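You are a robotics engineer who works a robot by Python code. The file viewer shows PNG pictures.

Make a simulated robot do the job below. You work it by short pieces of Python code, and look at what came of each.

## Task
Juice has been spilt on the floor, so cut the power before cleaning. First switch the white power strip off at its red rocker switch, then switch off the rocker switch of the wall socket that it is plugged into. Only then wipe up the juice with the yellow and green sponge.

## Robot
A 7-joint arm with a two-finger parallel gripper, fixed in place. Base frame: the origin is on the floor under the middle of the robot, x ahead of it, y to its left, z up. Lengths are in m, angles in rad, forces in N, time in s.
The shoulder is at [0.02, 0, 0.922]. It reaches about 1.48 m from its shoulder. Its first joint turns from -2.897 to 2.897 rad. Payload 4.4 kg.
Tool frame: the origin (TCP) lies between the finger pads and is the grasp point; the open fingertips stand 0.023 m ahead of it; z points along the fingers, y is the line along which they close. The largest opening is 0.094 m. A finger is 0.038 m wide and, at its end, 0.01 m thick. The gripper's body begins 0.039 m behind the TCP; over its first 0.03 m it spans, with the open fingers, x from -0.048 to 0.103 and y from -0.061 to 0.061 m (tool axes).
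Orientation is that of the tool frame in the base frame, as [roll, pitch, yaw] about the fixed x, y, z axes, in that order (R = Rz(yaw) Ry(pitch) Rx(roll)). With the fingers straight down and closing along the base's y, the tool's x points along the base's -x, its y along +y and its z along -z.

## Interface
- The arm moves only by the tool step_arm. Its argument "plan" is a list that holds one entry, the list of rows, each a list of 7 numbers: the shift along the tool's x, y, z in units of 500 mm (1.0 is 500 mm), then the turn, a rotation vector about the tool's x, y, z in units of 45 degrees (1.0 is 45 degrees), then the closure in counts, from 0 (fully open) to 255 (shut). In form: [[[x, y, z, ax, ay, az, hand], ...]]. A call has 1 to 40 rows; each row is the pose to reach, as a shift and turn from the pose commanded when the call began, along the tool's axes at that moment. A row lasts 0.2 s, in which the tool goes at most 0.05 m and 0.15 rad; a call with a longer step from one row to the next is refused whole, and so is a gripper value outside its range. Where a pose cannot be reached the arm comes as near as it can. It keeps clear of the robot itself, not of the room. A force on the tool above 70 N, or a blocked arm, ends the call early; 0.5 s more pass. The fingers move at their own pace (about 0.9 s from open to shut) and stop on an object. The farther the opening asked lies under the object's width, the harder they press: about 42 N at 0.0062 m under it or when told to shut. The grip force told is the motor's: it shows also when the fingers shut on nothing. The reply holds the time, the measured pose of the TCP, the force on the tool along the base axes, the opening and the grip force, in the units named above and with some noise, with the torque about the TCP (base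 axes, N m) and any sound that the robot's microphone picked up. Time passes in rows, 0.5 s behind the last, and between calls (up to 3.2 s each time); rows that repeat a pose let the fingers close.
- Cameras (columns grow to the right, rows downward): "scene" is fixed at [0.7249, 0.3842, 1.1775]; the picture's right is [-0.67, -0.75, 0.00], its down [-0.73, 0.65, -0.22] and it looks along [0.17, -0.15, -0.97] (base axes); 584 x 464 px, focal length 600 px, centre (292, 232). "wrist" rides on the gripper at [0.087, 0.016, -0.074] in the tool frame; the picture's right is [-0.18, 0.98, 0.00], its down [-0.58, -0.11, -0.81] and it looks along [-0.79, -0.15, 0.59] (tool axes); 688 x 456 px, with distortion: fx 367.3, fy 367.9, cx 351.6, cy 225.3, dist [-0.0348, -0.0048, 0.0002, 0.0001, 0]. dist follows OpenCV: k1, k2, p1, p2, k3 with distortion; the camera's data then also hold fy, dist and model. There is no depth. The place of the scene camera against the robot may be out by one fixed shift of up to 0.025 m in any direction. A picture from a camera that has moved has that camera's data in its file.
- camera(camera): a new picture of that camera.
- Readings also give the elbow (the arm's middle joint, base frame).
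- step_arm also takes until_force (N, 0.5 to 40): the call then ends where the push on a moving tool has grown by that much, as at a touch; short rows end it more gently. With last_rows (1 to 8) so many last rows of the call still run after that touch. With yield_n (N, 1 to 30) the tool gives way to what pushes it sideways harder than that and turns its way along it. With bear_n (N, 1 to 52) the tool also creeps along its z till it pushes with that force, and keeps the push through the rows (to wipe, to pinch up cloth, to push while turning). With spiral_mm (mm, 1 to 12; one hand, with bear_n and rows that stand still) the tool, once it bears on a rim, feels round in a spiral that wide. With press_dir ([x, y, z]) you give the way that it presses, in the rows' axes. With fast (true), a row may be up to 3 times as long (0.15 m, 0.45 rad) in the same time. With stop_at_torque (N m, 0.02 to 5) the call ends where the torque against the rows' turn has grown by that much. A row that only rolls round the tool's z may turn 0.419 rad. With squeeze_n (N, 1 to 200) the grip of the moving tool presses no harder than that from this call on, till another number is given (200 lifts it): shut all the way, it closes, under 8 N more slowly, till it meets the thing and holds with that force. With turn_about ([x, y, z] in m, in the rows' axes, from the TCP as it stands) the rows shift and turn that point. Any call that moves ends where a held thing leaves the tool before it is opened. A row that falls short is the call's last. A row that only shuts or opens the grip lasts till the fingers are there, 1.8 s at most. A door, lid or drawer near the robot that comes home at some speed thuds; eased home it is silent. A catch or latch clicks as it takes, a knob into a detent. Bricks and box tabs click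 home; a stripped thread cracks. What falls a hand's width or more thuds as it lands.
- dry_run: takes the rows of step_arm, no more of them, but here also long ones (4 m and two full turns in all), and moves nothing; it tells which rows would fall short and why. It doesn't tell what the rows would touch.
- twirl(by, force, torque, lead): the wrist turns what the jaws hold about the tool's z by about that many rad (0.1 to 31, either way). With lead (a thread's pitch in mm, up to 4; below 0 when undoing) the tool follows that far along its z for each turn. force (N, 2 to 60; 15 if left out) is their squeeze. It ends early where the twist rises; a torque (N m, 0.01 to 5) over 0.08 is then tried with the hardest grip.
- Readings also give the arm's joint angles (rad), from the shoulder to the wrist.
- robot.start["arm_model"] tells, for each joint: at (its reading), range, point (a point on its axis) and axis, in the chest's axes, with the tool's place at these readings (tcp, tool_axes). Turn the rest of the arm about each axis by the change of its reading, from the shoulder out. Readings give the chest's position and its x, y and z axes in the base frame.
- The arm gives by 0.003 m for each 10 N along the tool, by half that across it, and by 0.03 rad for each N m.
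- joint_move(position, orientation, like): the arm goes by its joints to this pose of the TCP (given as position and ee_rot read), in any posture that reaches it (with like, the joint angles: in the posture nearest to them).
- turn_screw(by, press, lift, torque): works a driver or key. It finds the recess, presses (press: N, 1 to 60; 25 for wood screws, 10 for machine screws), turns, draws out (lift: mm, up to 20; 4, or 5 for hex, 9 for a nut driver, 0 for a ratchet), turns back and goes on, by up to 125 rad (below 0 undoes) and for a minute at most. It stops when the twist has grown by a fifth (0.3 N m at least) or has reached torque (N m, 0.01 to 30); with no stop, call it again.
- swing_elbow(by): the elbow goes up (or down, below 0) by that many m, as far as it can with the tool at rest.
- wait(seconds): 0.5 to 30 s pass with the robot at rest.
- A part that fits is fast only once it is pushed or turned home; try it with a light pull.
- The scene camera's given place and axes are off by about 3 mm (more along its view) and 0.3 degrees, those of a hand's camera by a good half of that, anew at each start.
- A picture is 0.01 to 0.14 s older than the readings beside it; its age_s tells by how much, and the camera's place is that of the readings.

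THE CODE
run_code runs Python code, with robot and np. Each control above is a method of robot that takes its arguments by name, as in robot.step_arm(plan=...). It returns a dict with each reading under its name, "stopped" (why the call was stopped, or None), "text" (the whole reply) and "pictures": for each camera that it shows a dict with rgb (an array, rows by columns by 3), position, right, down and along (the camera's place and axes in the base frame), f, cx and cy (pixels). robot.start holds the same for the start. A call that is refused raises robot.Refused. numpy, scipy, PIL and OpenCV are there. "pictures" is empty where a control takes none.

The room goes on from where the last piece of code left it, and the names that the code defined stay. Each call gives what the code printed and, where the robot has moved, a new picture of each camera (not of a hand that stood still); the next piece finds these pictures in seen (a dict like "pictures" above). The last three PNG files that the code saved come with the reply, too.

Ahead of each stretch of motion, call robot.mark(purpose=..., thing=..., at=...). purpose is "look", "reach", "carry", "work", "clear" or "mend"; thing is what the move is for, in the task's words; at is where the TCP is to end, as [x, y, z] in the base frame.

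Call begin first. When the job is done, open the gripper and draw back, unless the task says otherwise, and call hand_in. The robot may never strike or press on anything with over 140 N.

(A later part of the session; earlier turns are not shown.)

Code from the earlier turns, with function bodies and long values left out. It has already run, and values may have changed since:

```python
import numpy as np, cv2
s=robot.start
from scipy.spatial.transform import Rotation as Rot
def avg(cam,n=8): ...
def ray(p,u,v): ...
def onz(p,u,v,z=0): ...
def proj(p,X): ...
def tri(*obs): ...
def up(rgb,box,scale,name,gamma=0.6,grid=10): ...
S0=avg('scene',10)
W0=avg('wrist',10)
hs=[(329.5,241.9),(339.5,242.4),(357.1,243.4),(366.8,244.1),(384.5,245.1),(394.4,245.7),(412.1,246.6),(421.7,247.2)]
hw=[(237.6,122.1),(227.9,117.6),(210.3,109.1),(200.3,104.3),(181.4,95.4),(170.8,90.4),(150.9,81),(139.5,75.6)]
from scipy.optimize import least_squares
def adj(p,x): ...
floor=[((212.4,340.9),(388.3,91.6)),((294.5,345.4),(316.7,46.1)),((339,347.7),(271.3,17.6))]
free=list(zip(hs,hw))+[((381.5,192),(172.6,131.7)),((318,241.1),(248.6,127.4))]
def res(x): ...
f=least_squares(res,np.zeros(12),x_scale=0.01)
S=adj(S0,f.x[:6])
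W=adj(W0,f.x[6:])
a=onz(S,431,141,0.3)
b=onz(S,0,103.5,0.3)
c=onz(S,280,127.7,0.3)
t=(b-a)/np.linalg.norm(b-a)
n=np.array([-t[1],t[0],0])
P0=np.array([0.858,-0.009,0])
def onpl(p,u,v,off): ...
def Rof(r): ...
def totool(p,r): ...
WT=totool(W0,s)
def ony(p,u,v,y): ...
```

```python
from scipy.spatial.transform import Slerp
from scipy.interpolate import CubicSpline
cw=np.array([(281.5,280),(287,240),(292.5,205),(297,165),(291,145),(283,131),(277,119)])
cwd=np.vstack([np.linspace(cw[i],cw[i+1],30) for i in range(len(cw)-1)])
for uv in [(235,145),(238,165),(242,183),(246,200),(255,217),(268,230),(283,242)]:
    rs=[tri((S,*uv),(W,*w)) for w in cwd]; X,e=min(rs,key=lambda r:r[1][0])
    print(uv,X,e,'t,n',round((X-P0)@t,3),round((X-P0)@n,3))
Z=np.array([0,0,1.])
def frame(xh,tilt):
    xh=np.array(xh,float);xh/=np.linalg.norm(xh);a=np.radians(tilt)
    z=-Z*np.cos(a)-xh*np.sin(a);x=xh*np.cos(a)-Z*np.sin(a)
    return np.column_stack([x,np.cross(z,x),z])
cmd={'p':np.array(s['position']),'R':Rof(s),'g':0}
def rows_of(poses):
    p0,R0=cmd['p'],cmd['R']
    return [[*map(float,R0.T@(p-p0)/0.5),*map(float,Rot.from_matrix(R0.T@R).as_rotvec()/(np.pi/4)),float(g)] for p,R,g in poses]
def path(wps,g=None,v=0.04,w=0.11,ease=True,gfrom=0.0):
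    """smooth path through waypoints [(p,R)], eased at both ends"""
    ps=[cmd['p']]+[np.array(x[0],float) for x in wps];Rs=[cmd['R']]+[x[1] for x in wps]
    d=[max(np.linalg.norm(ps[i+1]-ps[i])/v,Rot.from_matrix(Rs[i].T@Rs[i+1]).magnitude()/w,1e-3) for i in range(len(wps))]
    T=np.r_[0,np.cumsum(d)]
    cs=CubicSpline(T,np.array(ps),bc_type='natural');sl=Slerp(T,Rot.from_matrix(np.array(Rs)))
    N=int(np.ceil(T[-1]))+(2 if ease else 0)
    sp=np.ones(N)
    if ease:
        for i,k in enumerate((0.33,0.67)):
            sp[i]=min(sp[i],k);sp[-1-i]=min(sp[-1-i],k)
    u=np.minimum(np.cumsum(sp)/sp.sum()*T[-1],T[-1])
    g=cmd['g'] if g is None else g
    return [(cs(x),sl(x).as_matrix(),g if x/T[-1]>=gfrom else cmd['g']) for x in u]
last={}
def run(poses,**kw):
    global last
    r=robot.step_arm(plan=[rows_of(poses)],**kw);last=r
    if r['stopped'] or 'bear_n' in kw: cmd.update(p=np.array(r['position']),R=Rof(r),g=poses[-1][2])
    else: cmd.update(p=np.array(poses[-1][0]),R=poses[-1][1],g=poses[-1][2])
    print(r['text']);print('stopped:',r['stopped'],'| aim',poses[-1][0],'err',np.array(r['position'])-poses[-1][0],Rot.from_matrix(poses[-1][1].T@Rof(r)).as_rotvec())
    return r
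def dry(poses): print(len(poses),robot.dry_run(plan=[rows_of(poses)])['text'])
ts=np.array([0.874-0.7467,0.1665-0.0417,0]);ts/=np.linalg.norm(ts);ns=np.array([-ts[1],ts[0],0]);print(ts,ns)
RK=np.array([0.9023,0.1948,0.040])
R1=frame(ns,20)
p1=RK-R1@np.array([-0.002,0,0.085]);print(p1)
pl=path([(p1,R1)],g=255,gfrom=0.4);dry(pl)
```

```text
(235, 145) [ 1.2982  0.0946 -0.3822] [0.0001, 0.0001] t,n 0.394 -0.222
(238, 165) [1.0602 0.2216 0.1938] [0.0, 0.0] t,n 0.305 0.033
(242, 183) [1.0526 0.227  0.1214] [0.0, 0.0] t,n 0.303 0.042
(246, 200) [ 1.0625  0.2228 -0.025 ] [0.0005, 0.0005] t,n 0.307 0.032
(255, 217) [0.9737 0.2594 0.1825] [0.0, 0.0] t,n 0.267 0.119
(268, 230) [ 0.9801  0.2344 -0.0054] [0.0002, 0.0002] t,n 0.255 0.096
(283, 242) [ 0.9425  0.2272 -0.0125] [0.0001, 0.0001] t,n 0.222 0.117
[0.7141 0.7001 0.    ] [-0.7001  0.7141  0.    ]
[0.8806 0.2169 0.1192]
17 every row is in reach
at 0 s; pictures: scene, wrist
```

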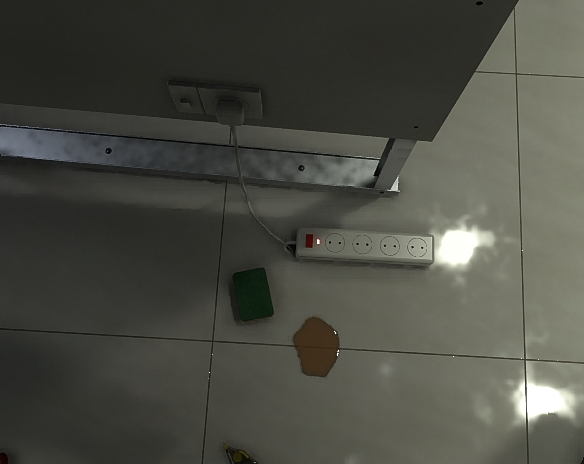

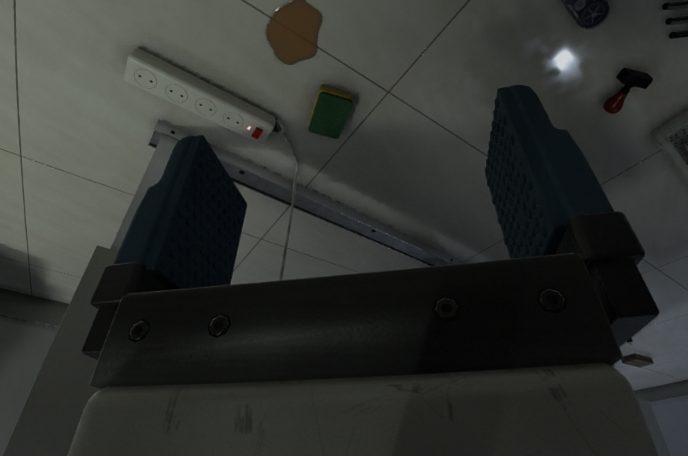

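```python
robot.mark(purpose="reach",thing="red rocker switch of the white power strip",at=[float(x) for x in p1])
r=run(pl)
W1=avg('wrist',8);r1=robot.camera(camera='wrist');print(r1['text'])
print(proj(W1,RK))
u,v=proj(W1,RK).astype(int)
up(W1['rgb'],(u-70,0,u+70,125),8,'a.png')
```

```text
time: 3.9
position: [0.8806, 0.2158, 0.1207]
ee_rot: [-3.14, 0.349, 2.348]
contact_force: [-0.1, 0.8, -0.7]
ft_torque: [-0.01, 0.02, 0.0]
opening: 0.0
finger_force: 28.5
joint angles: [-0.307, 1.145, 0.979, 0.614, -0.937, 0.391, 1.974]
elbow: [0.5623, 0.1725, 0.8407]
joints allow a turn about the tool's z of: [1.222, -5.411]
chest position: [-0.0002, 0.0014, 0.9226]
chest axes: [[1.0, -0.0001, 0.0], [0.0001, 1.0, 0.0], [0.0, 0.0, 1.0]]
stopped: None | aim [0.8806 0.2169 0.1192] err [-0.     -0.0011  0.0015] [ 0.001   0.0001 -0.0016]
taken
[354.2756  56.5349]
at 4 s; pictures: scene, wrist, a.png
```

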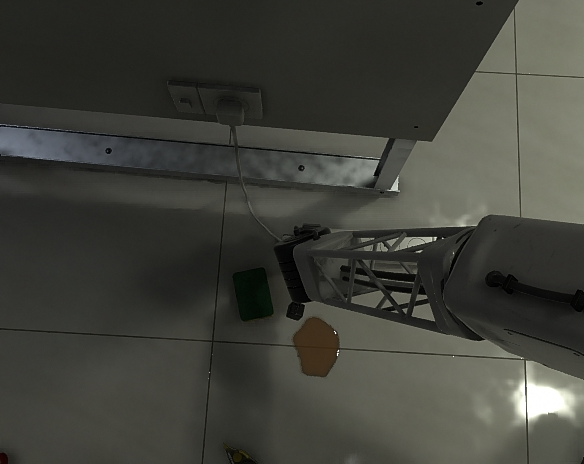

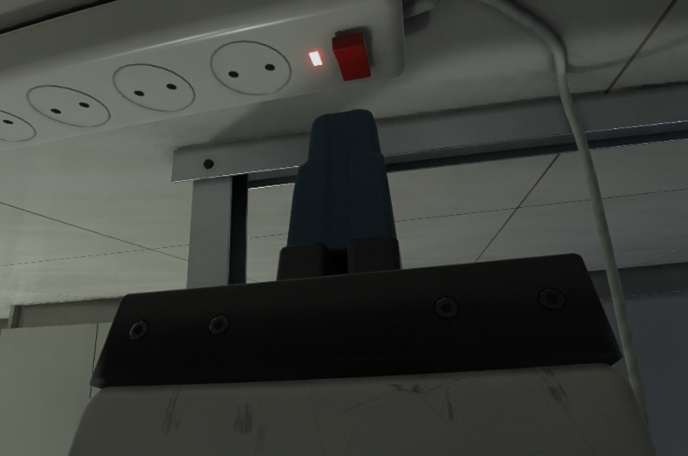

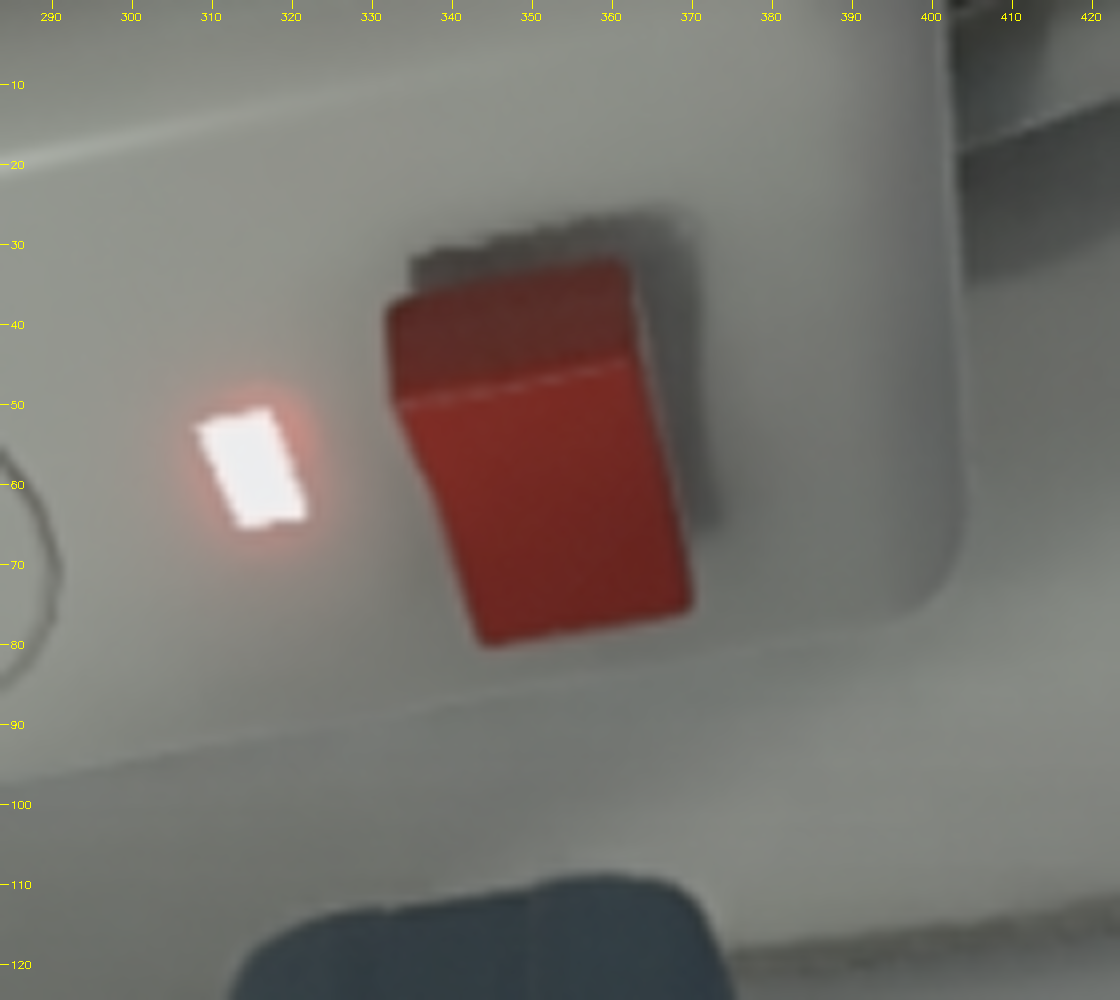

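```python
print(W1['position'])
def blob(p,u,v,r=6):
    a=p['rgb'][int(v)-r:int(v)+r+1,int(u)-r:int(u)+r+1].mean(2);bg=np.median(np.r_[a[0],a[-1],a[:,0],a[:,-1]]);w=np.clip(bg-a-0.15*bg,0,None)
    yy,xx=np.mgrid[int(v)-r:int(v)+r+1,int(u)-r:int(u)+r+1];return ((w*xx).sum()/w.sum(),(w*yy).sum()/w.sum())
h1=[blob(W1,*uv,7) for uv in [(270,67),(233,74),(172,87),(138,93),(84,105),(54,111),(8,121)]]
hs=[blob(S0,*uv,3) for uv in hs];hw=[blob(W0,*uv,3) for uv in hw]
for a,b,c in zip(hs,hw,h1): print(tri((S,*a),(W,*b),(W1,*c)),onz(W1,*c,0.036))
tr=[(a,b,c) for a,b,c in zip(hs,hw,h1)]+[((381.5,192),(172.6,131.7),blob(W1,208,164,7)),((317.8,241.1),(248.6,127.4),(315,58))]
free=[(hs[-1],hw[-1]),((431,141),(97,245.2))]
def trib(obs):
    X,_=tri(*[(p,*uv) for p,uv in obs])
    A=np.zeros((3,3));b=np.zeros(3)
    for p,uv in obs:
        o,d=ray(p,*uv);w=(p['f']/np.linalg.norm(X-o))**2;M=w*(np.eye(3)-np.outer(d,d));A+=M;b+=M@o
    return np.linalg.solve(A,b)
def adjw(p,R,x): return adj(p,np.r_[R@x[:3],R@x[3:6]])
Rs0=Rof(s)
def res(x):
    S=adj(S0,x[:6]);W=adj(adjw(W0,Rs0,x[6:12]),x[12:18]);V=adj(adjw(W1,R1,x[6:12]),x[18:24]);r=[]
    for a,b in floor:
        X=onz(W,*b); r+=list((proj(S,X)-a)/0.5)
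    for o in free+tr:
        obs=list(zip((S,W,V),o));X=trib(obs)
        for p,uv in obs: r+=list((proj(p,X)-uv)/0.3)
    r+=list(x[:3]/0.015)+list(x[3:6]/0.005)+list(x[6:9]/0.0015)+list(x[9:12]/0.003)+list(x[12:]/0.0005)
    return np.array(r)
f=least_squares(res,np.zeros(24),x_scale=0.01);print(f.x,f.cost)
x=f.x;S=adj(S0,x[:6]);W=adj(adjw(W0,Rs0,x[6:12]),x[12:18]);V=adj(adjw(W1,R1,x[6:12]),x[18:24]);xw=x[6:12].copy()
for o in tr: print(trib(list(zip((S,W,V),o))))
for a,c in [((311.6,247.2),(333,50)),((305.2,246.8),(363,44.5)),((312.4,233.9),(343.5,80.5)),((305.7,233.6),(370.5,76))]:
    print('corner',tri((S,*a),(V,*c)))
WT1=totool(W1,r)
def onx(p,u,v,x):
    o,d=ray(p,u,v);return o+d*(x-o[0])/d[0]
print('tip',onx(WT1,343,111.5,0.019),onx(WT1,357,109,0.019),onx(WT1,325,113.5,0.019),onx(WT1,336,248,0.019))
```

```text
[0.8174 0.3028 0.1605]
(array([0.8737, 0.1666, 0.0372]), [0.0007, 0.0003, 0.0005]) [0.8738 0.165  0.036 ]
(array([0.86  , 0.1532, 0.0371]), [0.0002, 0.0002, 0.0001]) [0.8605 0.1517 0.036 ]
(array([0.836 , 0.1291, 0.0369]), [0.0003, 0.0003, 0.0004]) [0.8365 0.1279 0.036 ]
(array([0.8226, 0.1159, 0.0368]), [0.0005, 0.0004, 0.0006]) [0.8232 0.1146 0.036 ]
(array([0.7984, 0.0916, 0.0365]), [0.001, 0.0007, 0.0009]) [0.7992 0.0908 0.036 ]
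(array([0.7852, 0.078 , 0.0364]), [0.0009, 0.0004, 0.0008]) [0.7859 0.0773 0.036 ]
(array([0.7612, 0.0534, 0.0353]), [0.0011, 0.0005, 0.0009]) [0.7624 0.0549 0.036 ]
[ 0.0178  0.0007  0.0007 -0.0034  0.0006 -0.0014  0.0006  0.0002 -0.0009
 -0.0001  0.0004  0.001  -0.0001 -0.0001 -0.0001  0.      0.     -0.
  0.0001  0.0001  0.0002 -0.      0.     -0.    ] 9.383513777512
[0.8743 0.1636 0.0347]
[0.8607 0.1501 0.0347]
[0.8362 0.126  0.0347]
[0.8227 0.1128 0.0349]
[0.7983 0.0884 0.0347]
[0.7848 0.0748 0.0348]
[0.7605 0.0502 0.0339]
[0.8824 0.0126 0.0181]
[0.8907 0.1795 0.0343]
corner (array([0.8885, 0.1987, 0.0456]), [0.0002, 0.0002])
corner (array([0.8976, 0.2075, 0.0455]), [0.0001, 0.0001])
corner (array([0.9076, 0.1786, 0.0399]), [0.0004, 0.0004])
corner (array([0.917 , 0.1881, 0.0401]), [0.0001, 0.0001])
tip [0.019  0.0007 0.0195] [0.019  0.005  0.0196] [ 0.019  -0.005   0.0199] [ 0.019  -0.0003 -0.0293]
at 4 s; pictures: none, as the robot has not moved
```

```python
E=np.array([0.0185,0,0.022])
C1=np.array([0.9026,0.1940,0])+0.0095*ns
pa=C1+Z*0.054-R1@E
robot.mark(purpose="reach",thing="red rocker switch of the white power strip",at=[float(x) for x in pa])
r=run(path([(pa,R1)],v=0.025))
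pe=C1+Z*0.036-R1@E
robot.mark(purpose="work",thing="red rocker switch of the white power strip",at=[float(x) for x in pe+Z*0.004])
poses=[(pa+(pe-pa)*k/10,R1,255) for k in range(1,11)]
poses+=[(pe+Z*0.012,R1,255),(pe+Z*0.03+ns*0.015,R1,255),(pe+Z*0.045+ns*0.032,R1,255)]
r=run(poses,until_force=9,last_rows=3)
```

```text
time: 5.2
position: [0.9008, 0.1919, 0.081]
ee_rot: [-3.14, 0.349, 2.348]
contact_force: [0.4, 0.8, -0.1]
ft_torque: [-0.03, -0.01, -0.02]
opening: 0.0
finger_force: 28.5
joint angles: [-0.274, 1.255, 0.909, 0.56, -0.918, 0.389, 1.92]
elbow: [0.5734, 0.1525, 0.7985]
joints allow a turn about the tool's z of: [1.396, -5.236]
chest position: [-0.0002, 0.0014, 0.9226]
chest axes: [[1.0, 0.0, 0.0], [0.0, 1.0, 0.0], [0.0, 0.0, 1.0]]
stopped: None | aim [0.9029 0.1937 0.081 ] err [-0.0021 -0.0018 -0.    ] [ 0.001   0.0001 -0.0016]
time: 8.7
position: [0.8797, 0.215, 0.1137]
ee_rot: [-3.141, 0.35, 2.352]
contact_force: [0.4, 0.8, 0.0]
ft_torque: [0.01, -0.02, 0.01]
opening: 0.0
finger_force: 28.1
joint angles: [-0.305, 1.155, 0.99, 0.593, -0.934, 0.391, 1.969]
elbow: [0.558, 0.1702, 0.837]
joints allow a turn about the tool's z of: [1.222, -5.411]
a touch in row 10; it went on from row 11
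chest position: [-0.0002, 0.0014, 0.9226]
chest axes: [[1.0, -0.0001, 0.0], [0.0001, 1.0, 0.0], [0.0, 0.0, 1.0]]
heard: click
stopped: None | aim [0.8805 0.2166 0.108 ] err [-0.0008 -0.0016  0.0057] [-0.0014 -0.0009 -0.0054]
at 9 s; pictures: scene, wrist
```

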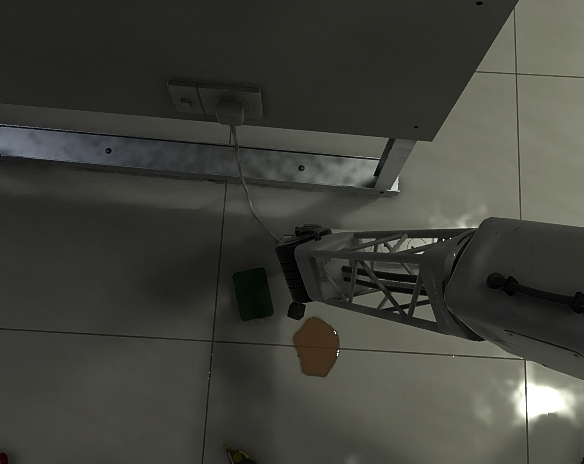

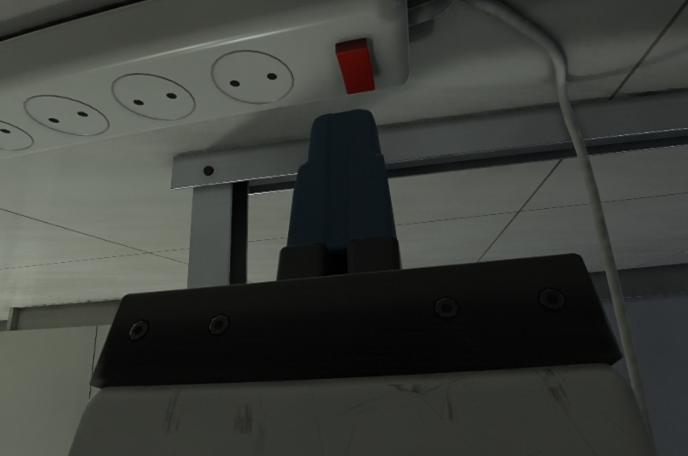

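```python
BC=trib([(S,(431,141)),(W,(97,245.2))]);print(BC)
a=onz(S,431,141,BC[2]);b=onz(S,0,103.5,BC[2]);t=(b-a)/np.linalg.norm(b-a);n=np.array([-t[1],t[0],0]);print(t,n)
P0=BC*[1,1,0]
for nm,uv,e in [('plTL',(166.8,84.6),.009),('plTR',(259.5,92.5),.009),('plBL',(178,111.3),.009),('plBR',(262,118.6),.009),('rTL',(179.2,102),.018),('rTR',(188.5,102.7),.018),('rBL',(182,108),.013),('rBR',(191.5,108.5),.013),('plug',(230,120),.04)]:
    X=onpl(S,*uv,e);print(nm,X,round((X-P0)@t,4))
print('bolt n',(np.array([0.8824,0.0126,0])-P0)@n)
RW=onpl(S,185.3,105.3,0.0155);print(RW)
R2=frame(n,65)
p2=RW-R2@np.array([-0.012,0,0.09]);print(p2,(p2-P0)@n)
mid=(cmd['p']+p2)/2+n*0.03
pl=path([(mid,frame(n,42)),(p2,R2)]);dry(pl)
for p,R,g in pl: print(p,round((p-P0)@n,3),round((p-P0)@t,3))
```

```text
[ 0.8552 -0.0066  0.3116]
[0.733  0.6802 0.    ] [-0.6802  0.733   0.    ]
plTL [1.1286 0.2594 0.4458] 0.3813
plTR [1.0378 0.1751 0.446 ] 0.2575
plBL [1.1289 0.2597 0.3617] 0.3818
plBR [1.0382 0.1755 0.3617] 0.258
rTL [1.1136 0.2577 0.4143] 0.3692
rTR [1.1041 0.2489 0.4146] 0.3563
rBL [1.1186 0.2556 0.3837] 0.3714
rBR [1.1084 0.2462 0.3848] 0.3576
plug [1.0448 0.224  0.4191] 0.2959
bolt n -0.004442404638958136
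[1.1112 0.2521 0.3995]
[1.0522 0.3156 0.4267] 0.10213911997418679
12 every row is in reach
[0.8842 0.2221 0.1188] 0.148 0.177
[0.892  0.2333 0.1407] 0.151 0.19
[0.9041 0.2495 0.1734] 0.154 0.21
[0.917  0.2645 0.2059] 0.157 0.23
[0.9313 0.2779 0.2383] 0.157 0.249
[0.9475 0.289  0.2703] 0.154 0.269
[0.9658 0.2976 0.302 ] 0.148 0.288
[0.9859 0.304  0.3334] 0.139 0.307
[1.0072 0.3087 0.3646] 0.128 0.326
[1.0295 0.3124 0.3957] 0.115 0.345
[1.0447 0.3146 0.4165] 0.107 0.357
[1.0522 0.3156 0.4267] 0.102 0.364
at 9 s; pictures: scene, wrist
```

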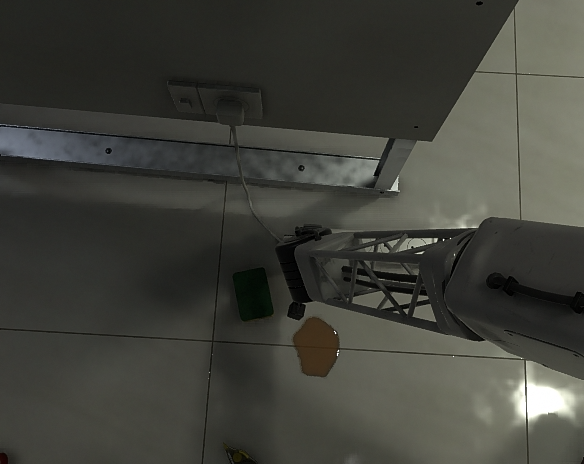

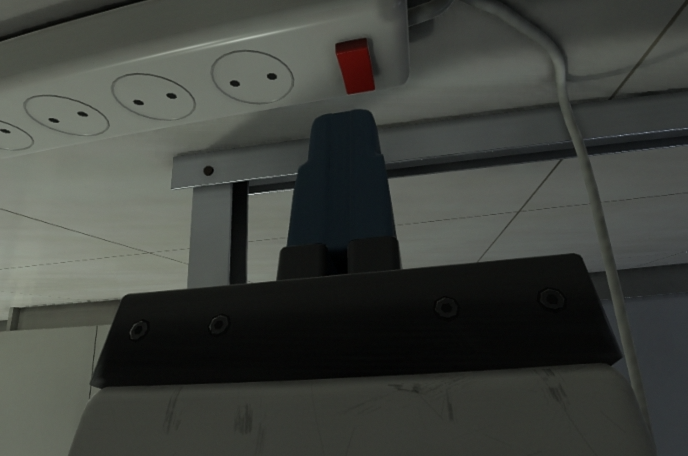

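```python
robot.mark(purpose="reach",thing="rocker switch of the wall socket",at=[float(x) for x in p2])
r=run(pl)
W2r=avg('wrist',10);W2=adjw(W2r,R2,xw)
print(proj(W2,RW))
u,v=proj(W2,RW).astype(int)
up(W2['rgb'],(u-70,0,u+70,135),8,'a.png',gamma=0.5)
up(W2['rgb'],(60,0,460,220),3,'b.png',gamma=0.5,grid=20)
```

```text
time: 11.5
position: [1.0486, 0.3136, 0.4317]
ee_rot: [3.137, 1.137, 2.316]
contact_force: [0.2, -0.1, -0.1]
ft_torque: [0.01, 0.02, 0.0]
opening: 0.0
finger_force: 28.9
joint angles: [-0.438, 0.942, 1.077, 0.377, -1.477, 1.051, 2.304]
elbow: [0.5249, 0.2357, 0.9334]
joints allow a turn about the tool's z of: [0.698, -5.585]
chest position: [-0.0002, 0.0014, 0.9226]
chest axes: [[1.0, 0.0, 0.0], [0.0, 1.0, 0.0], [0.0, 0.0, 1.0]]
stopped: None | aim [1.0522 0.3156 0.4267] err [-0.0036 -0.002   0.005 ] [-0.002  -0.0025  0.0012]
[359.637  63.946]
at 11 s; pictures: scene, wrist, a.png, b.png
```

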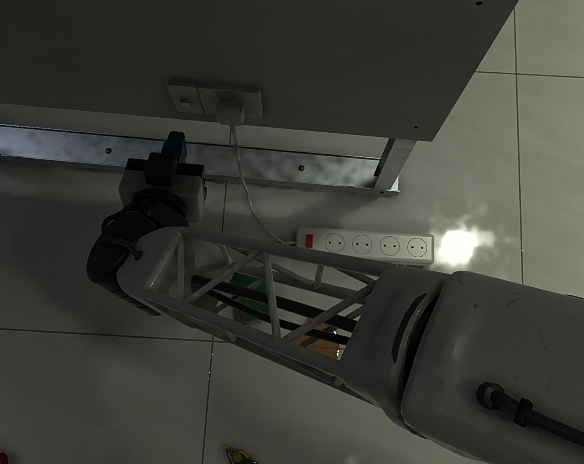

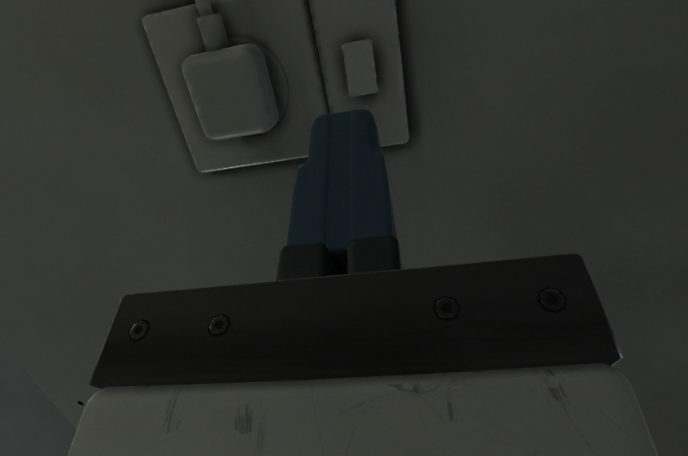

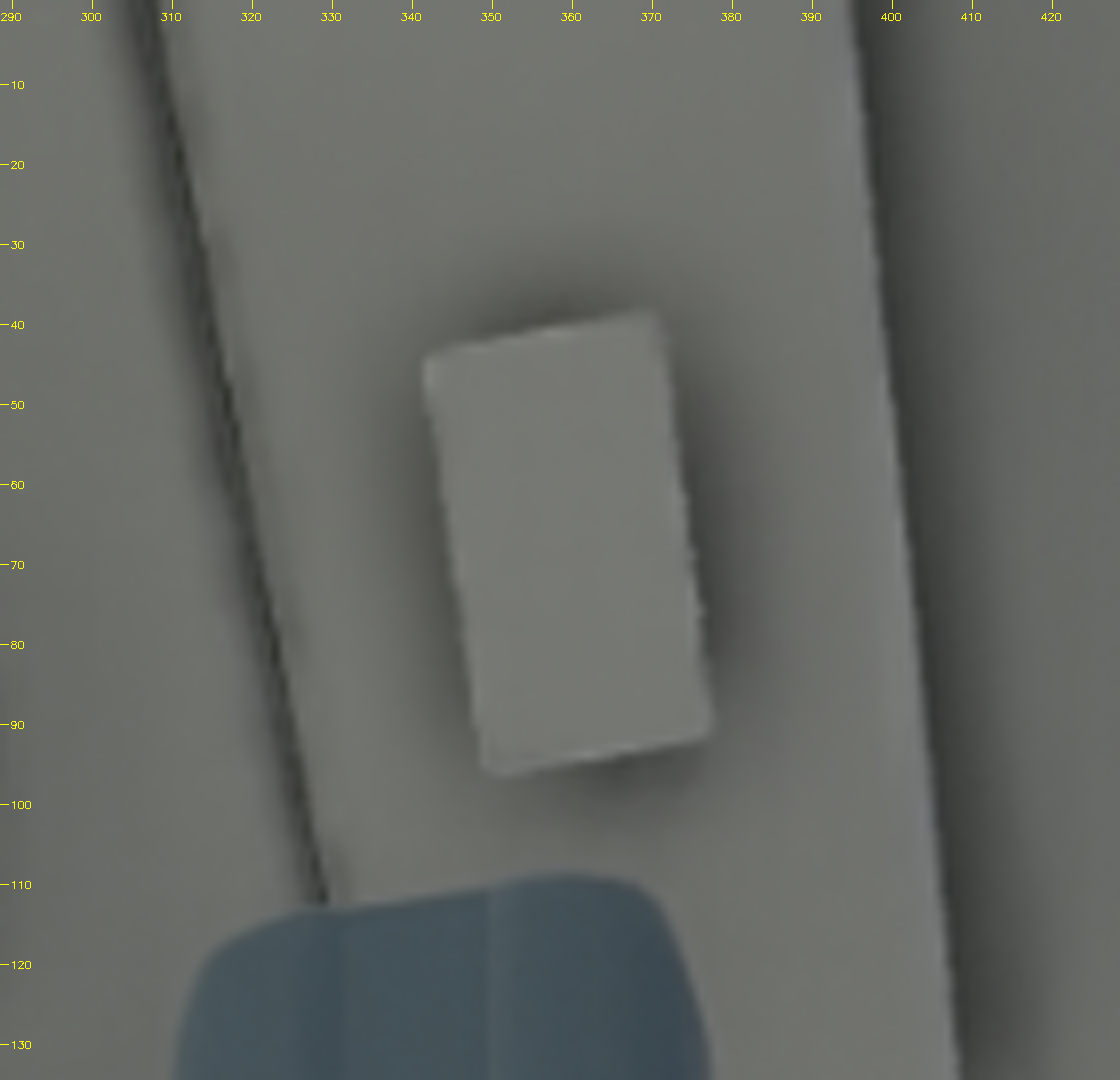

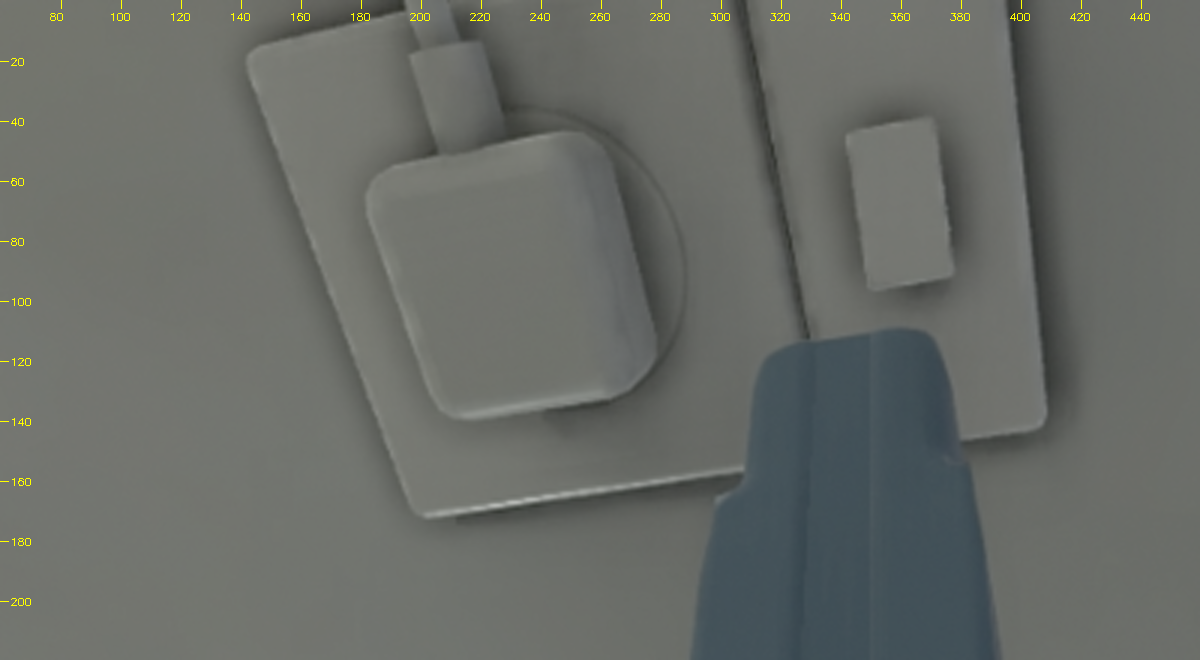

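```python
def tn(X): return np.array([(X-P0)@t,(X-P0)@n,X[2]])
for nm,a,c in [('plTL',(166.8,84.6),(409,143)),('plTR',(260,92.5),(198,173)),('plBR',(262.3,118.6),(140,17)),('rTL',(179,102),(378,91.3)),('rTR',(188.7,102.7),(349.3,97)),('rBL',(182,108),(370.7,38.3)),('rBR',(191.5,108.5),(341.3,44.2)),('plug',(230,120),(222,95))]:
    X=trib([(S,a),(W2,c)]);print(nm,X,tn(X),tri((S,*a),(W2,*c))[1])
S2=avg('scene',16)
a=S2['rgb'][88:120,170:205].mean(2);a=(a-a.min())/(a.max()-a.min())*255
b=np.zeros((464,584,3));b[88:120,170:205]=a[...,None]
up(b,(170,88,205,120),28,'a.png',gamma=1.5,grid=2)
up(S2['rgb'],(140,75,230,175),10,'b.png',gamma=0.5)
Rm=Rof(last);pm=np.array(last['position'])
for e in [(-0.019,0.005,0.022),(-0.019,-0.005,0.022),(0.019,0,0.022)]: print(proj(S,pm+Rm@e),tn(pm+Rm@e))
print(W2r['position']-Rm@WT['position'],pm)
```

```text
plTL [1.1305 0.2601 0.4442] [0.3833 0.0082 0.4442] [0.0009, 0.0009]
plTR [1.038 0.174 0.444] [0.2569 0.008  0.444 ] [0.0001, 0.0001]
plBR [1.0383 0.1745 0.3593] [0.2574 0.0082 0.3593] [0.0003, 0.0003]
rTL [1.115  0.2583 0.4132] [0.3706 0.0175 0.4132] [0.0005, 0.0005]
rTR [1.1043 0.2486 0.4137] [0.3562 0.0176 0.4137] [0.0, 0.0]
rBL [1.1163 0.2567 0.3893] [0.3705 0.0154 0.3893] [0.0002, 0.0002]
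rBR [1.1061 0.2469 0.3895] [0.3564 0.0151 0.3895] [0.0001, 0.0001]
plug [1.0518 0.22   0.4007] [0.2983 0.0323 0.4007] [0.0002, 0.0002]
[173.342  133.9835] [0.3646 0.0752 0.4397]
[180.9026 134.6409] [0.3546 0.0752 0.4397]
[180.1561 154.9788] [0.3597 0.0912 0.4052]
[1.0518 0.3135 0.4313] [1.0486 0.3136 0.4317]
at 11 s; pictures: a.png, b.png
```

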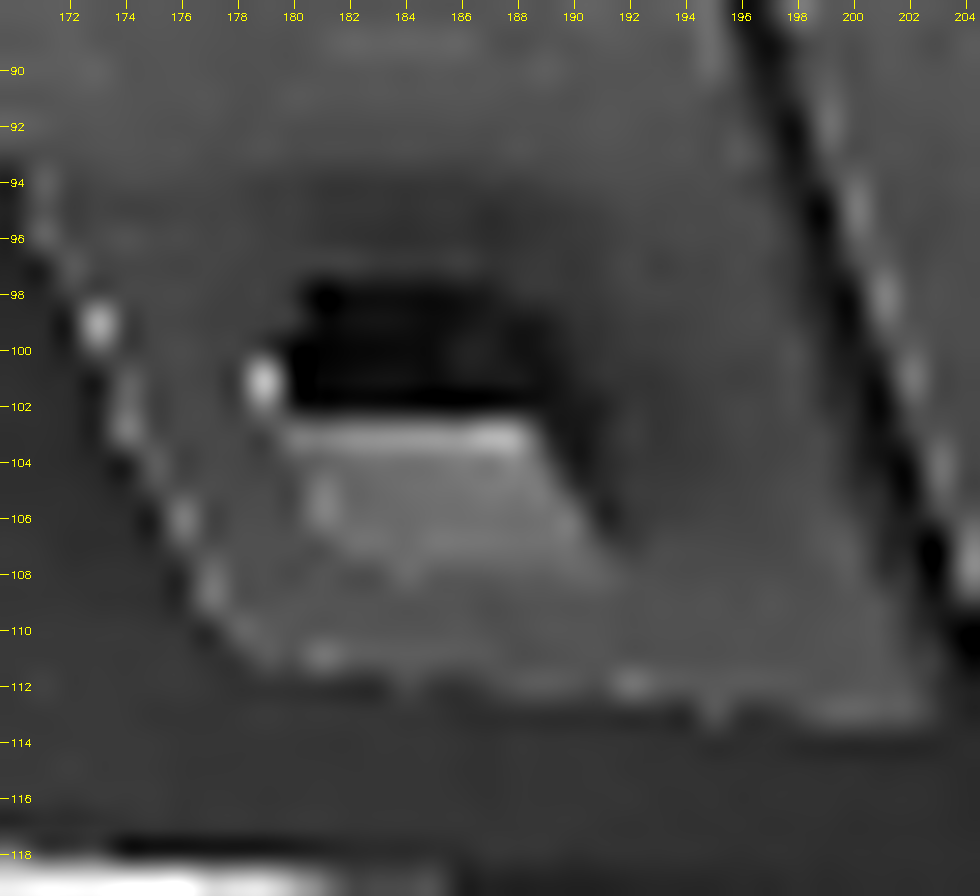

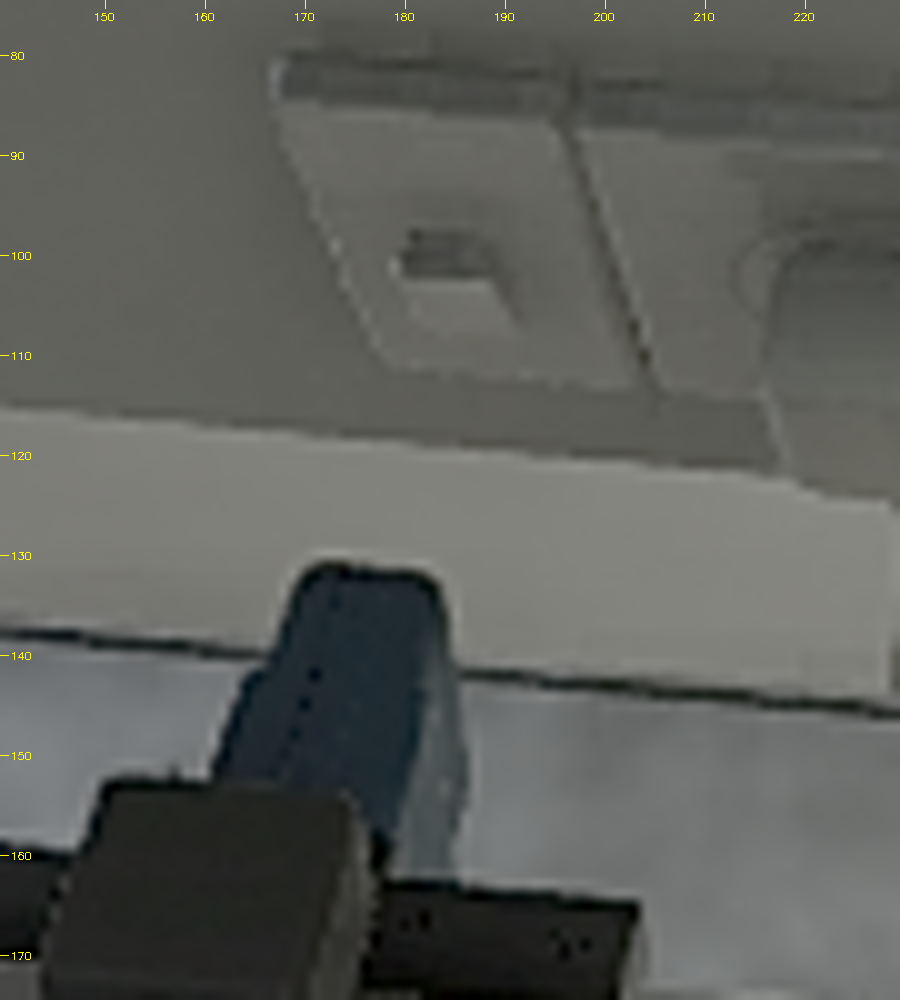

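```python
CT=np.array([0.087,0.016,-0.074])
pc=W2r['position']-R2@CT;print(pc)
cmd['p']=(2*pc+pm)/3
E2=np.array([-0.0185,0,0.022])
def wp(tt,nn,z): return P0+t*tt+n*nn+Z*z
pa=wp(0.3634,0.027,0.4115)-R2@E2
pe=wp(0.3634,0.006,0.4115)-R2@E2
robot.mark(purpose="reach",thing="rocker switch of the wall socket",at=[float(x) for x in pa])
r=run(path([(pa,R2)],v=0.025))
print('edge',tn(np.array(r['position'])+Rof(r)@E2))
robot.mark(purpose="work",thing="rocker switch of the wall socket",at=[float(x) for x in pe+n*0.006])
poses=[(pa+(pe-pa)*k/11,R2,255) for k in range(1,12)]
poses+=[(pe+n*0.012,R2,255),(pe+n*0.038+Z*0.006,R2,255),(pe+n*0.065+Z*0.012,R2,255)]
r=run(poses,until_force=9,last_rows=3)
S3=avg('scene',12);W3=avg('wrist',8)
a=np.hstack([S2['rgb'][88:120,170:205],S3['rgb'][88:120,170:205]]).mean(2);a=(a-a.min())/(a.max()-a.min())*255
up(np.dstack([a]*3),(0,0,70,32),18,'a.png',gamma=1.3,grid=0)
up(W3['rgb'],(289,0,429,135),7,'b.png',gamma=0.5)
```

```text
[1.0503 0.3148 0.4311]
time: 12.9
position: [1.0859, 0.2816, 0.406]
ee_rot: [3.137, 1.139, 2.315]
contact_force: [0.8, 0.0, -0.1]
ft_torque: [-0.01, 0.01, 0.02]
opening: 0.0
finger_force: 28.6
joint angles: [-0.394, 1.037, 1.012, 0.328, -1.496, 1.023, 2.278]
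elbow: [0.5455, 0.218, 0.8948]
joints allow a turn about the tool's z of: [0.698, -5.411]
chest position: [-0.0002, 0.0014, 0.9226]
chest axes: [[1.0, 0.0, 0.0], [0.0, 1.0, 0.0], [0.0, 0.0, 1.0]]
stopped: None | aim [1.0843 0.2807 0.404 ] err [0.0016 0.0009 0.002 ] [-0.0011 -0.0045  0.0016]
edge [0.3652 0.0266 0.4136]
time: 15.7
position: [1.0451, 0.3241, 0.415]
ee_rot: [3.136, 1.138, 2.317]
contact_force: [-0.2, 0.2, 0.5]
ft_torque: [0.0, -0.03, 0.01]
opening: 0.0
finger_force: 28.6
joint angles: [-0.449, 0.974, 1.061, 0.365, -1.473, 1.056, 2.309]
elbow: [0.5253, 0.2445, 0.9165]
joints allow a turn about the tool's z of: [0.698, -5.585]
a touch in row 6; it went on from row 12
chest position: [-0.0002, 0.0014, 0.9226]
chest axes: [[1.0, 0.0, 0.0], [0.0, 1.0, 0.0], [0.0, 0.0, 1.0]]
heard: click
stopped: None | aim [1.0544 0.313  0.416 ] err [-0.0093  0.0111 -0.001 ] [-0.0039 -0.0035  0.0008]
at 16 s; pictures: scene, wrist, a.png, b.png
```

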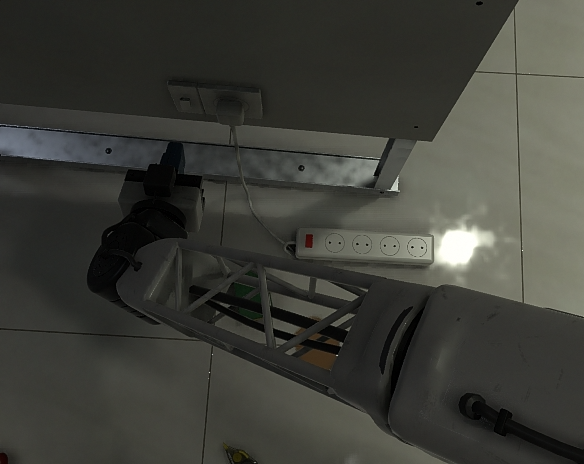

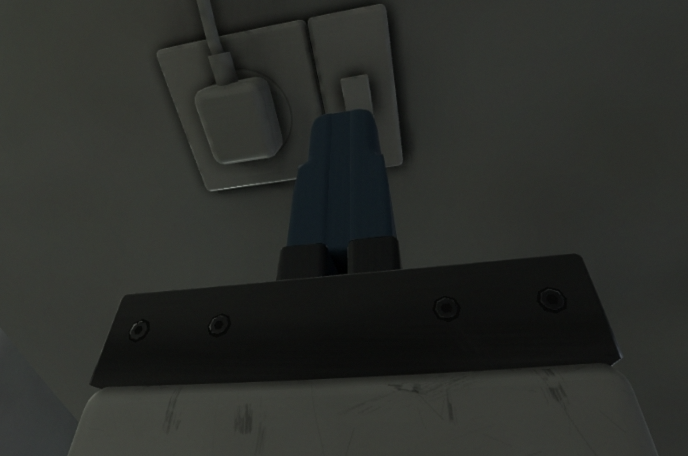

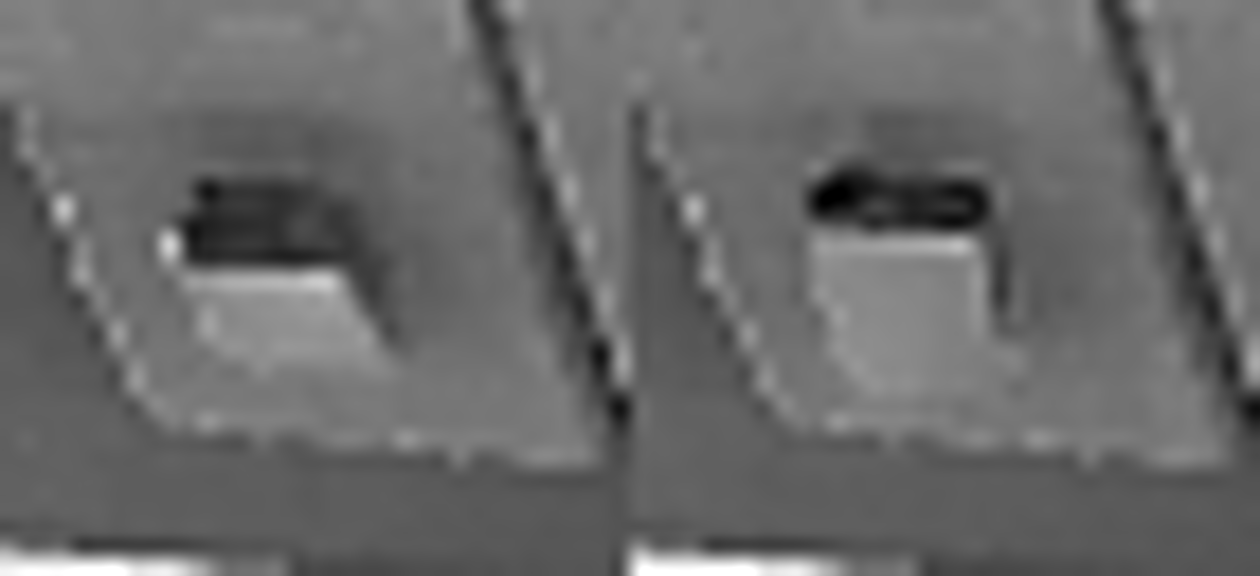

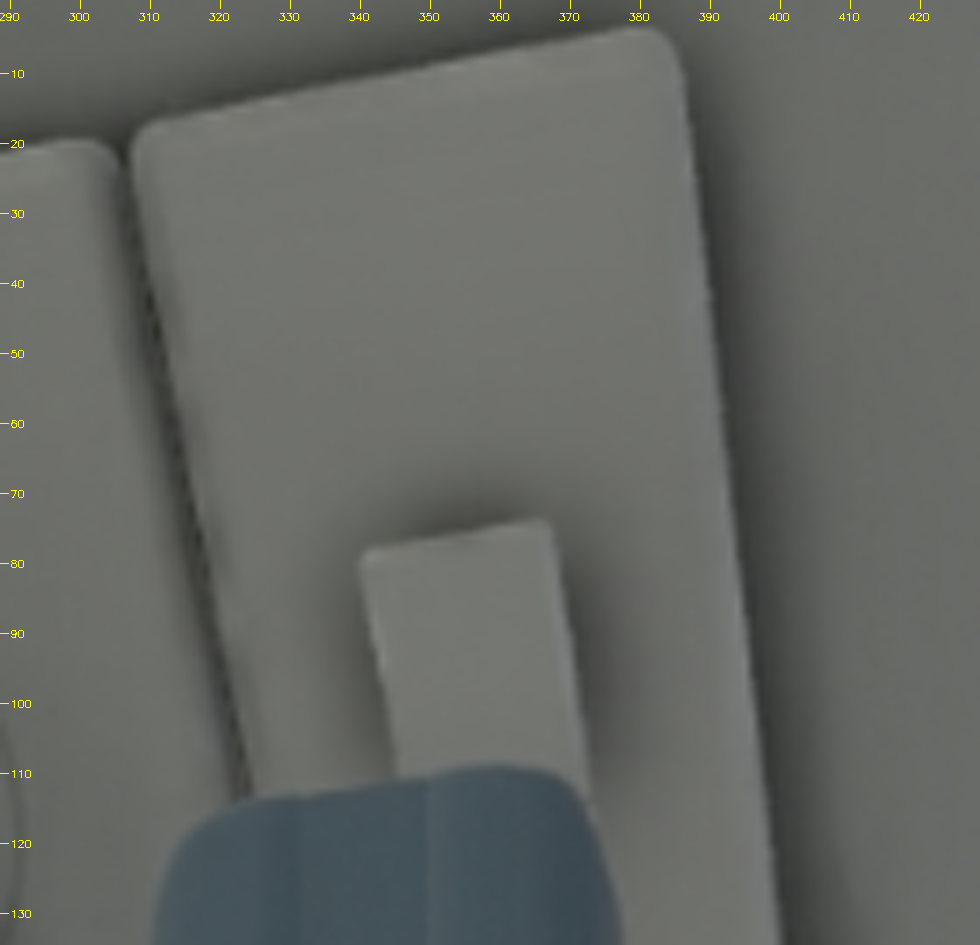

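```python
def mask_pts(p,m,z):
    cs,_=cv2.findContours(m.astype(np.uint8),cv2.RETR_EXTERNAL,cv2.CHAIN_APPROX_NONE)
    c=max(cs,key=cv2.contourArea)[:,0,:]
    return np.array([onz(p,u,v,z)[:2] for u,v in c])
def green(im): return (im[...,1]>1.35*im[...,0])&(im[...,1]>1.2*im[...,2])&(im[...,1]>12)
def orange(im): return (im[...,0]>1.2*im[...,1])&(im[...,1]>1.3*im[...,2])&(im[...,0]<2*im[...,1])&(im[...,0]>25)
for a,b in [((231.7,272.7),(337.5,139)),((263.8,266),(307.3,131)),((274,314.5),(319.7,91.5)),((241.2,321.6),(353,101))]:
    print('sp',tri((S,*a),(W,*b)))
for p in (S,W):
    P=mask_pts(p,green(p['rgb']),0.029);print(cv2.minAreaRect((P*1000).astype(np.float32)))
J=mask_pts(S,orange(S['rgb']),0);print(J.mean(0),cv2.minAreaRect((J*1000).astype(np.float32)))
P=mask_pts(S,green(S['rgb']),0.029);(cx,cy),(w_,h_),an=cv2.minAreaRect((P*1000).astype(np.float32))
an=an if w_>h_ else an+90
xs=np.array([np.cos(np.radians(an)),np.sin(np.radians(an)),0]);xs*=np.sign(xs@n);R3=frame(xs,0);ys=R3[:,1];print(xs,ys)
SP=np.array([cx/1000,cy/1000,0])
Jl=(np.c_[J,np.zeros(len(J))]-SP)@R3;print('juice in sponge axes',Jl.min(0),Jl.max(0))
for uv in [(296,257),(432,263),(225,443)]: print(uv,(onz(S,*uv,0.02)-SP)@R3)
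cmd['p']=(np.array(last['position'])+W3['position']-R2@CT)/2;cmd['R']=R2;print(cmd['p'])
p3=SP+Z*0.10
pl=path([((cmd['p']+p3)/2+n*0.03+Z*0.02,frame(n+xs,30)),(p3,R3)],g=0,gfrom=0.15);dry(pl)
for p,R,g in pl: print(p,tn(p),g)
```

```text
sp (array([0.9567, 0.3448, 0.0287]), [0.0004, 0.0004])
sp (array([0.925 , 0.2899, 0.0292]), [0.0004, 0.0004])
sp (array([0.8415, 0.3372, 0.0305]), [0.0004, 0.0004])
sp (array([0.8733, 0.3925, 0.0291]), [0.0004, 0.0004])
((899.5466918945312, 342.14996337890625), (64.83055114746094, 94.46580505371094), 59.852821350097656)
((898.6015625, 341.694580078125), (63.79937744140625, 96.31148529052734), 60.013633728027344)
[0.7436 0.3173] ((744.1277465820312, 319.2884826660156), (92.21524047851562, 99.11101531982422), 9.56533145904541)
[-0.8647  0.5022  0.    ] [0.5022 0.8647 0.    ]
juice in sponge axes [ 0.0647 -0.1438  0.    ] [ 0.1763 -0.0587  0.    ]
(296, 257) [-0.0546 -0.0973 -0.02  ]
(432, 263) [ 0.0113 -0.356  -0.02  ]
(225, 443) [ 0.2582  0.1011 -0.02  ]
[1.0458 0.3237 0.4163]
13 every row is in reach
[1.04   0.3261 0.4096] [0.3618 0.1182 0.4096] 255
[1.0285 0.331  0.3958] [0.3567 0.1296 0.3958] 255
[1.0114 0.338  0.3749] [0.3489 0.1463 0.3749] 0
[0.9949 0.3442 0.3528] [0.3411 0.1621 0.3528] 0
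[0.9791 0.3494 0.3292] [0.333  0.1766 0.3292] 0
[0.9644 0.3531 0.3034] [0.3247 0.1894 0.3034] 0
[0.9509 0.355  0.275 ] [0.3162 0.2    0.275 ] 0
[0.9389 0.3549 0.2437] [0.3073 0.2081 0.2437] 0
[0.928  0.3532 0.2099] [0.2981 0.2142 0.2099] 0
[0.918  0.3502 0.1743] [0.2888 0.2188 0.1743] 0
[0.9086 0.3464 0.1375] [0.2793 0.2224 0.1375] 0
[0.9025 0.3436 0.1124] [0.2729 0.2245 0.1124] 0
[0.8995 0.3421 0.1   ] [0.2698 0.2255 0.1   ] 0
at 16 s; pictures: scene, wrist
```

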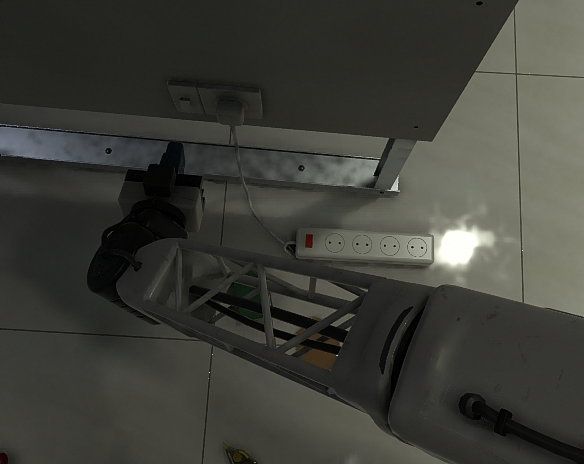

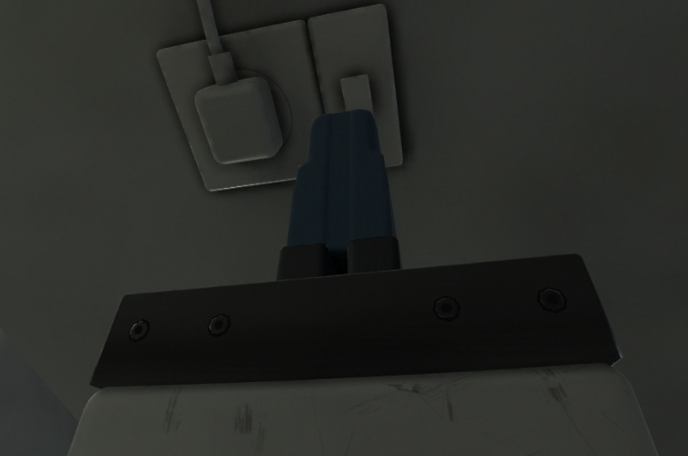

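```python
pg=SP+Z*0.034
robot.mark(purpose="reach",thing="yellow and green sponge",at=[float(x) for x in pg])
pl=path([((cmd['p']+p3)/2+n*0.03+Z*0.02,frame(n+xs,30)),(SP+Z*0.11-xs*0.003,R3),(SP+Z*0.065,R3),(pg,R3)],g=0,gfrom=0.12)
print(np.array([p for p,_,_ in pl[-5:]]))
r=run(pl)
```

```text
[[0.9076 0.3417 0.148 ]
 [0.9023 0.3406 0.1111]
 [0.8997 0.3419 0.0727]
 [0.8995 0.3423 0.0467]
 [0.8995 0.3421 0.034 ]]
time: 19.2
position: [0.8969, 0.3388, 0.0354]
ee_rot: [-3.141, -0.001, 2.616]
contact_force: [0.6, -1.0, 0.6]
ft_torque: [0.0, -0.01, 0.0]
opening: 0.0941
finger_force: 0.0
joint angles: [-0.368, 1.499, 0.557, 0.613, 0.003, 0.473, 0.892]
elbow: [0.5919, 0.2214, 0.7437]
joints allow a turn about the tool's z of: [2.094, -3.84]
chest position: [-0.0002, 0.0014, 0.9226]
chest axes: [[1.0, 0.0, 0.0], [0.0, 1.0, 0.0], [0.0, 0.0, 1.0]]
stopped: None | aim [0.8995 0.3421 0.034 ] err [-0.0026 -0.0033  0.0014] [ 0.0006  0.001  -0.0006]
at 19 s; pictures: scene, wrist
```

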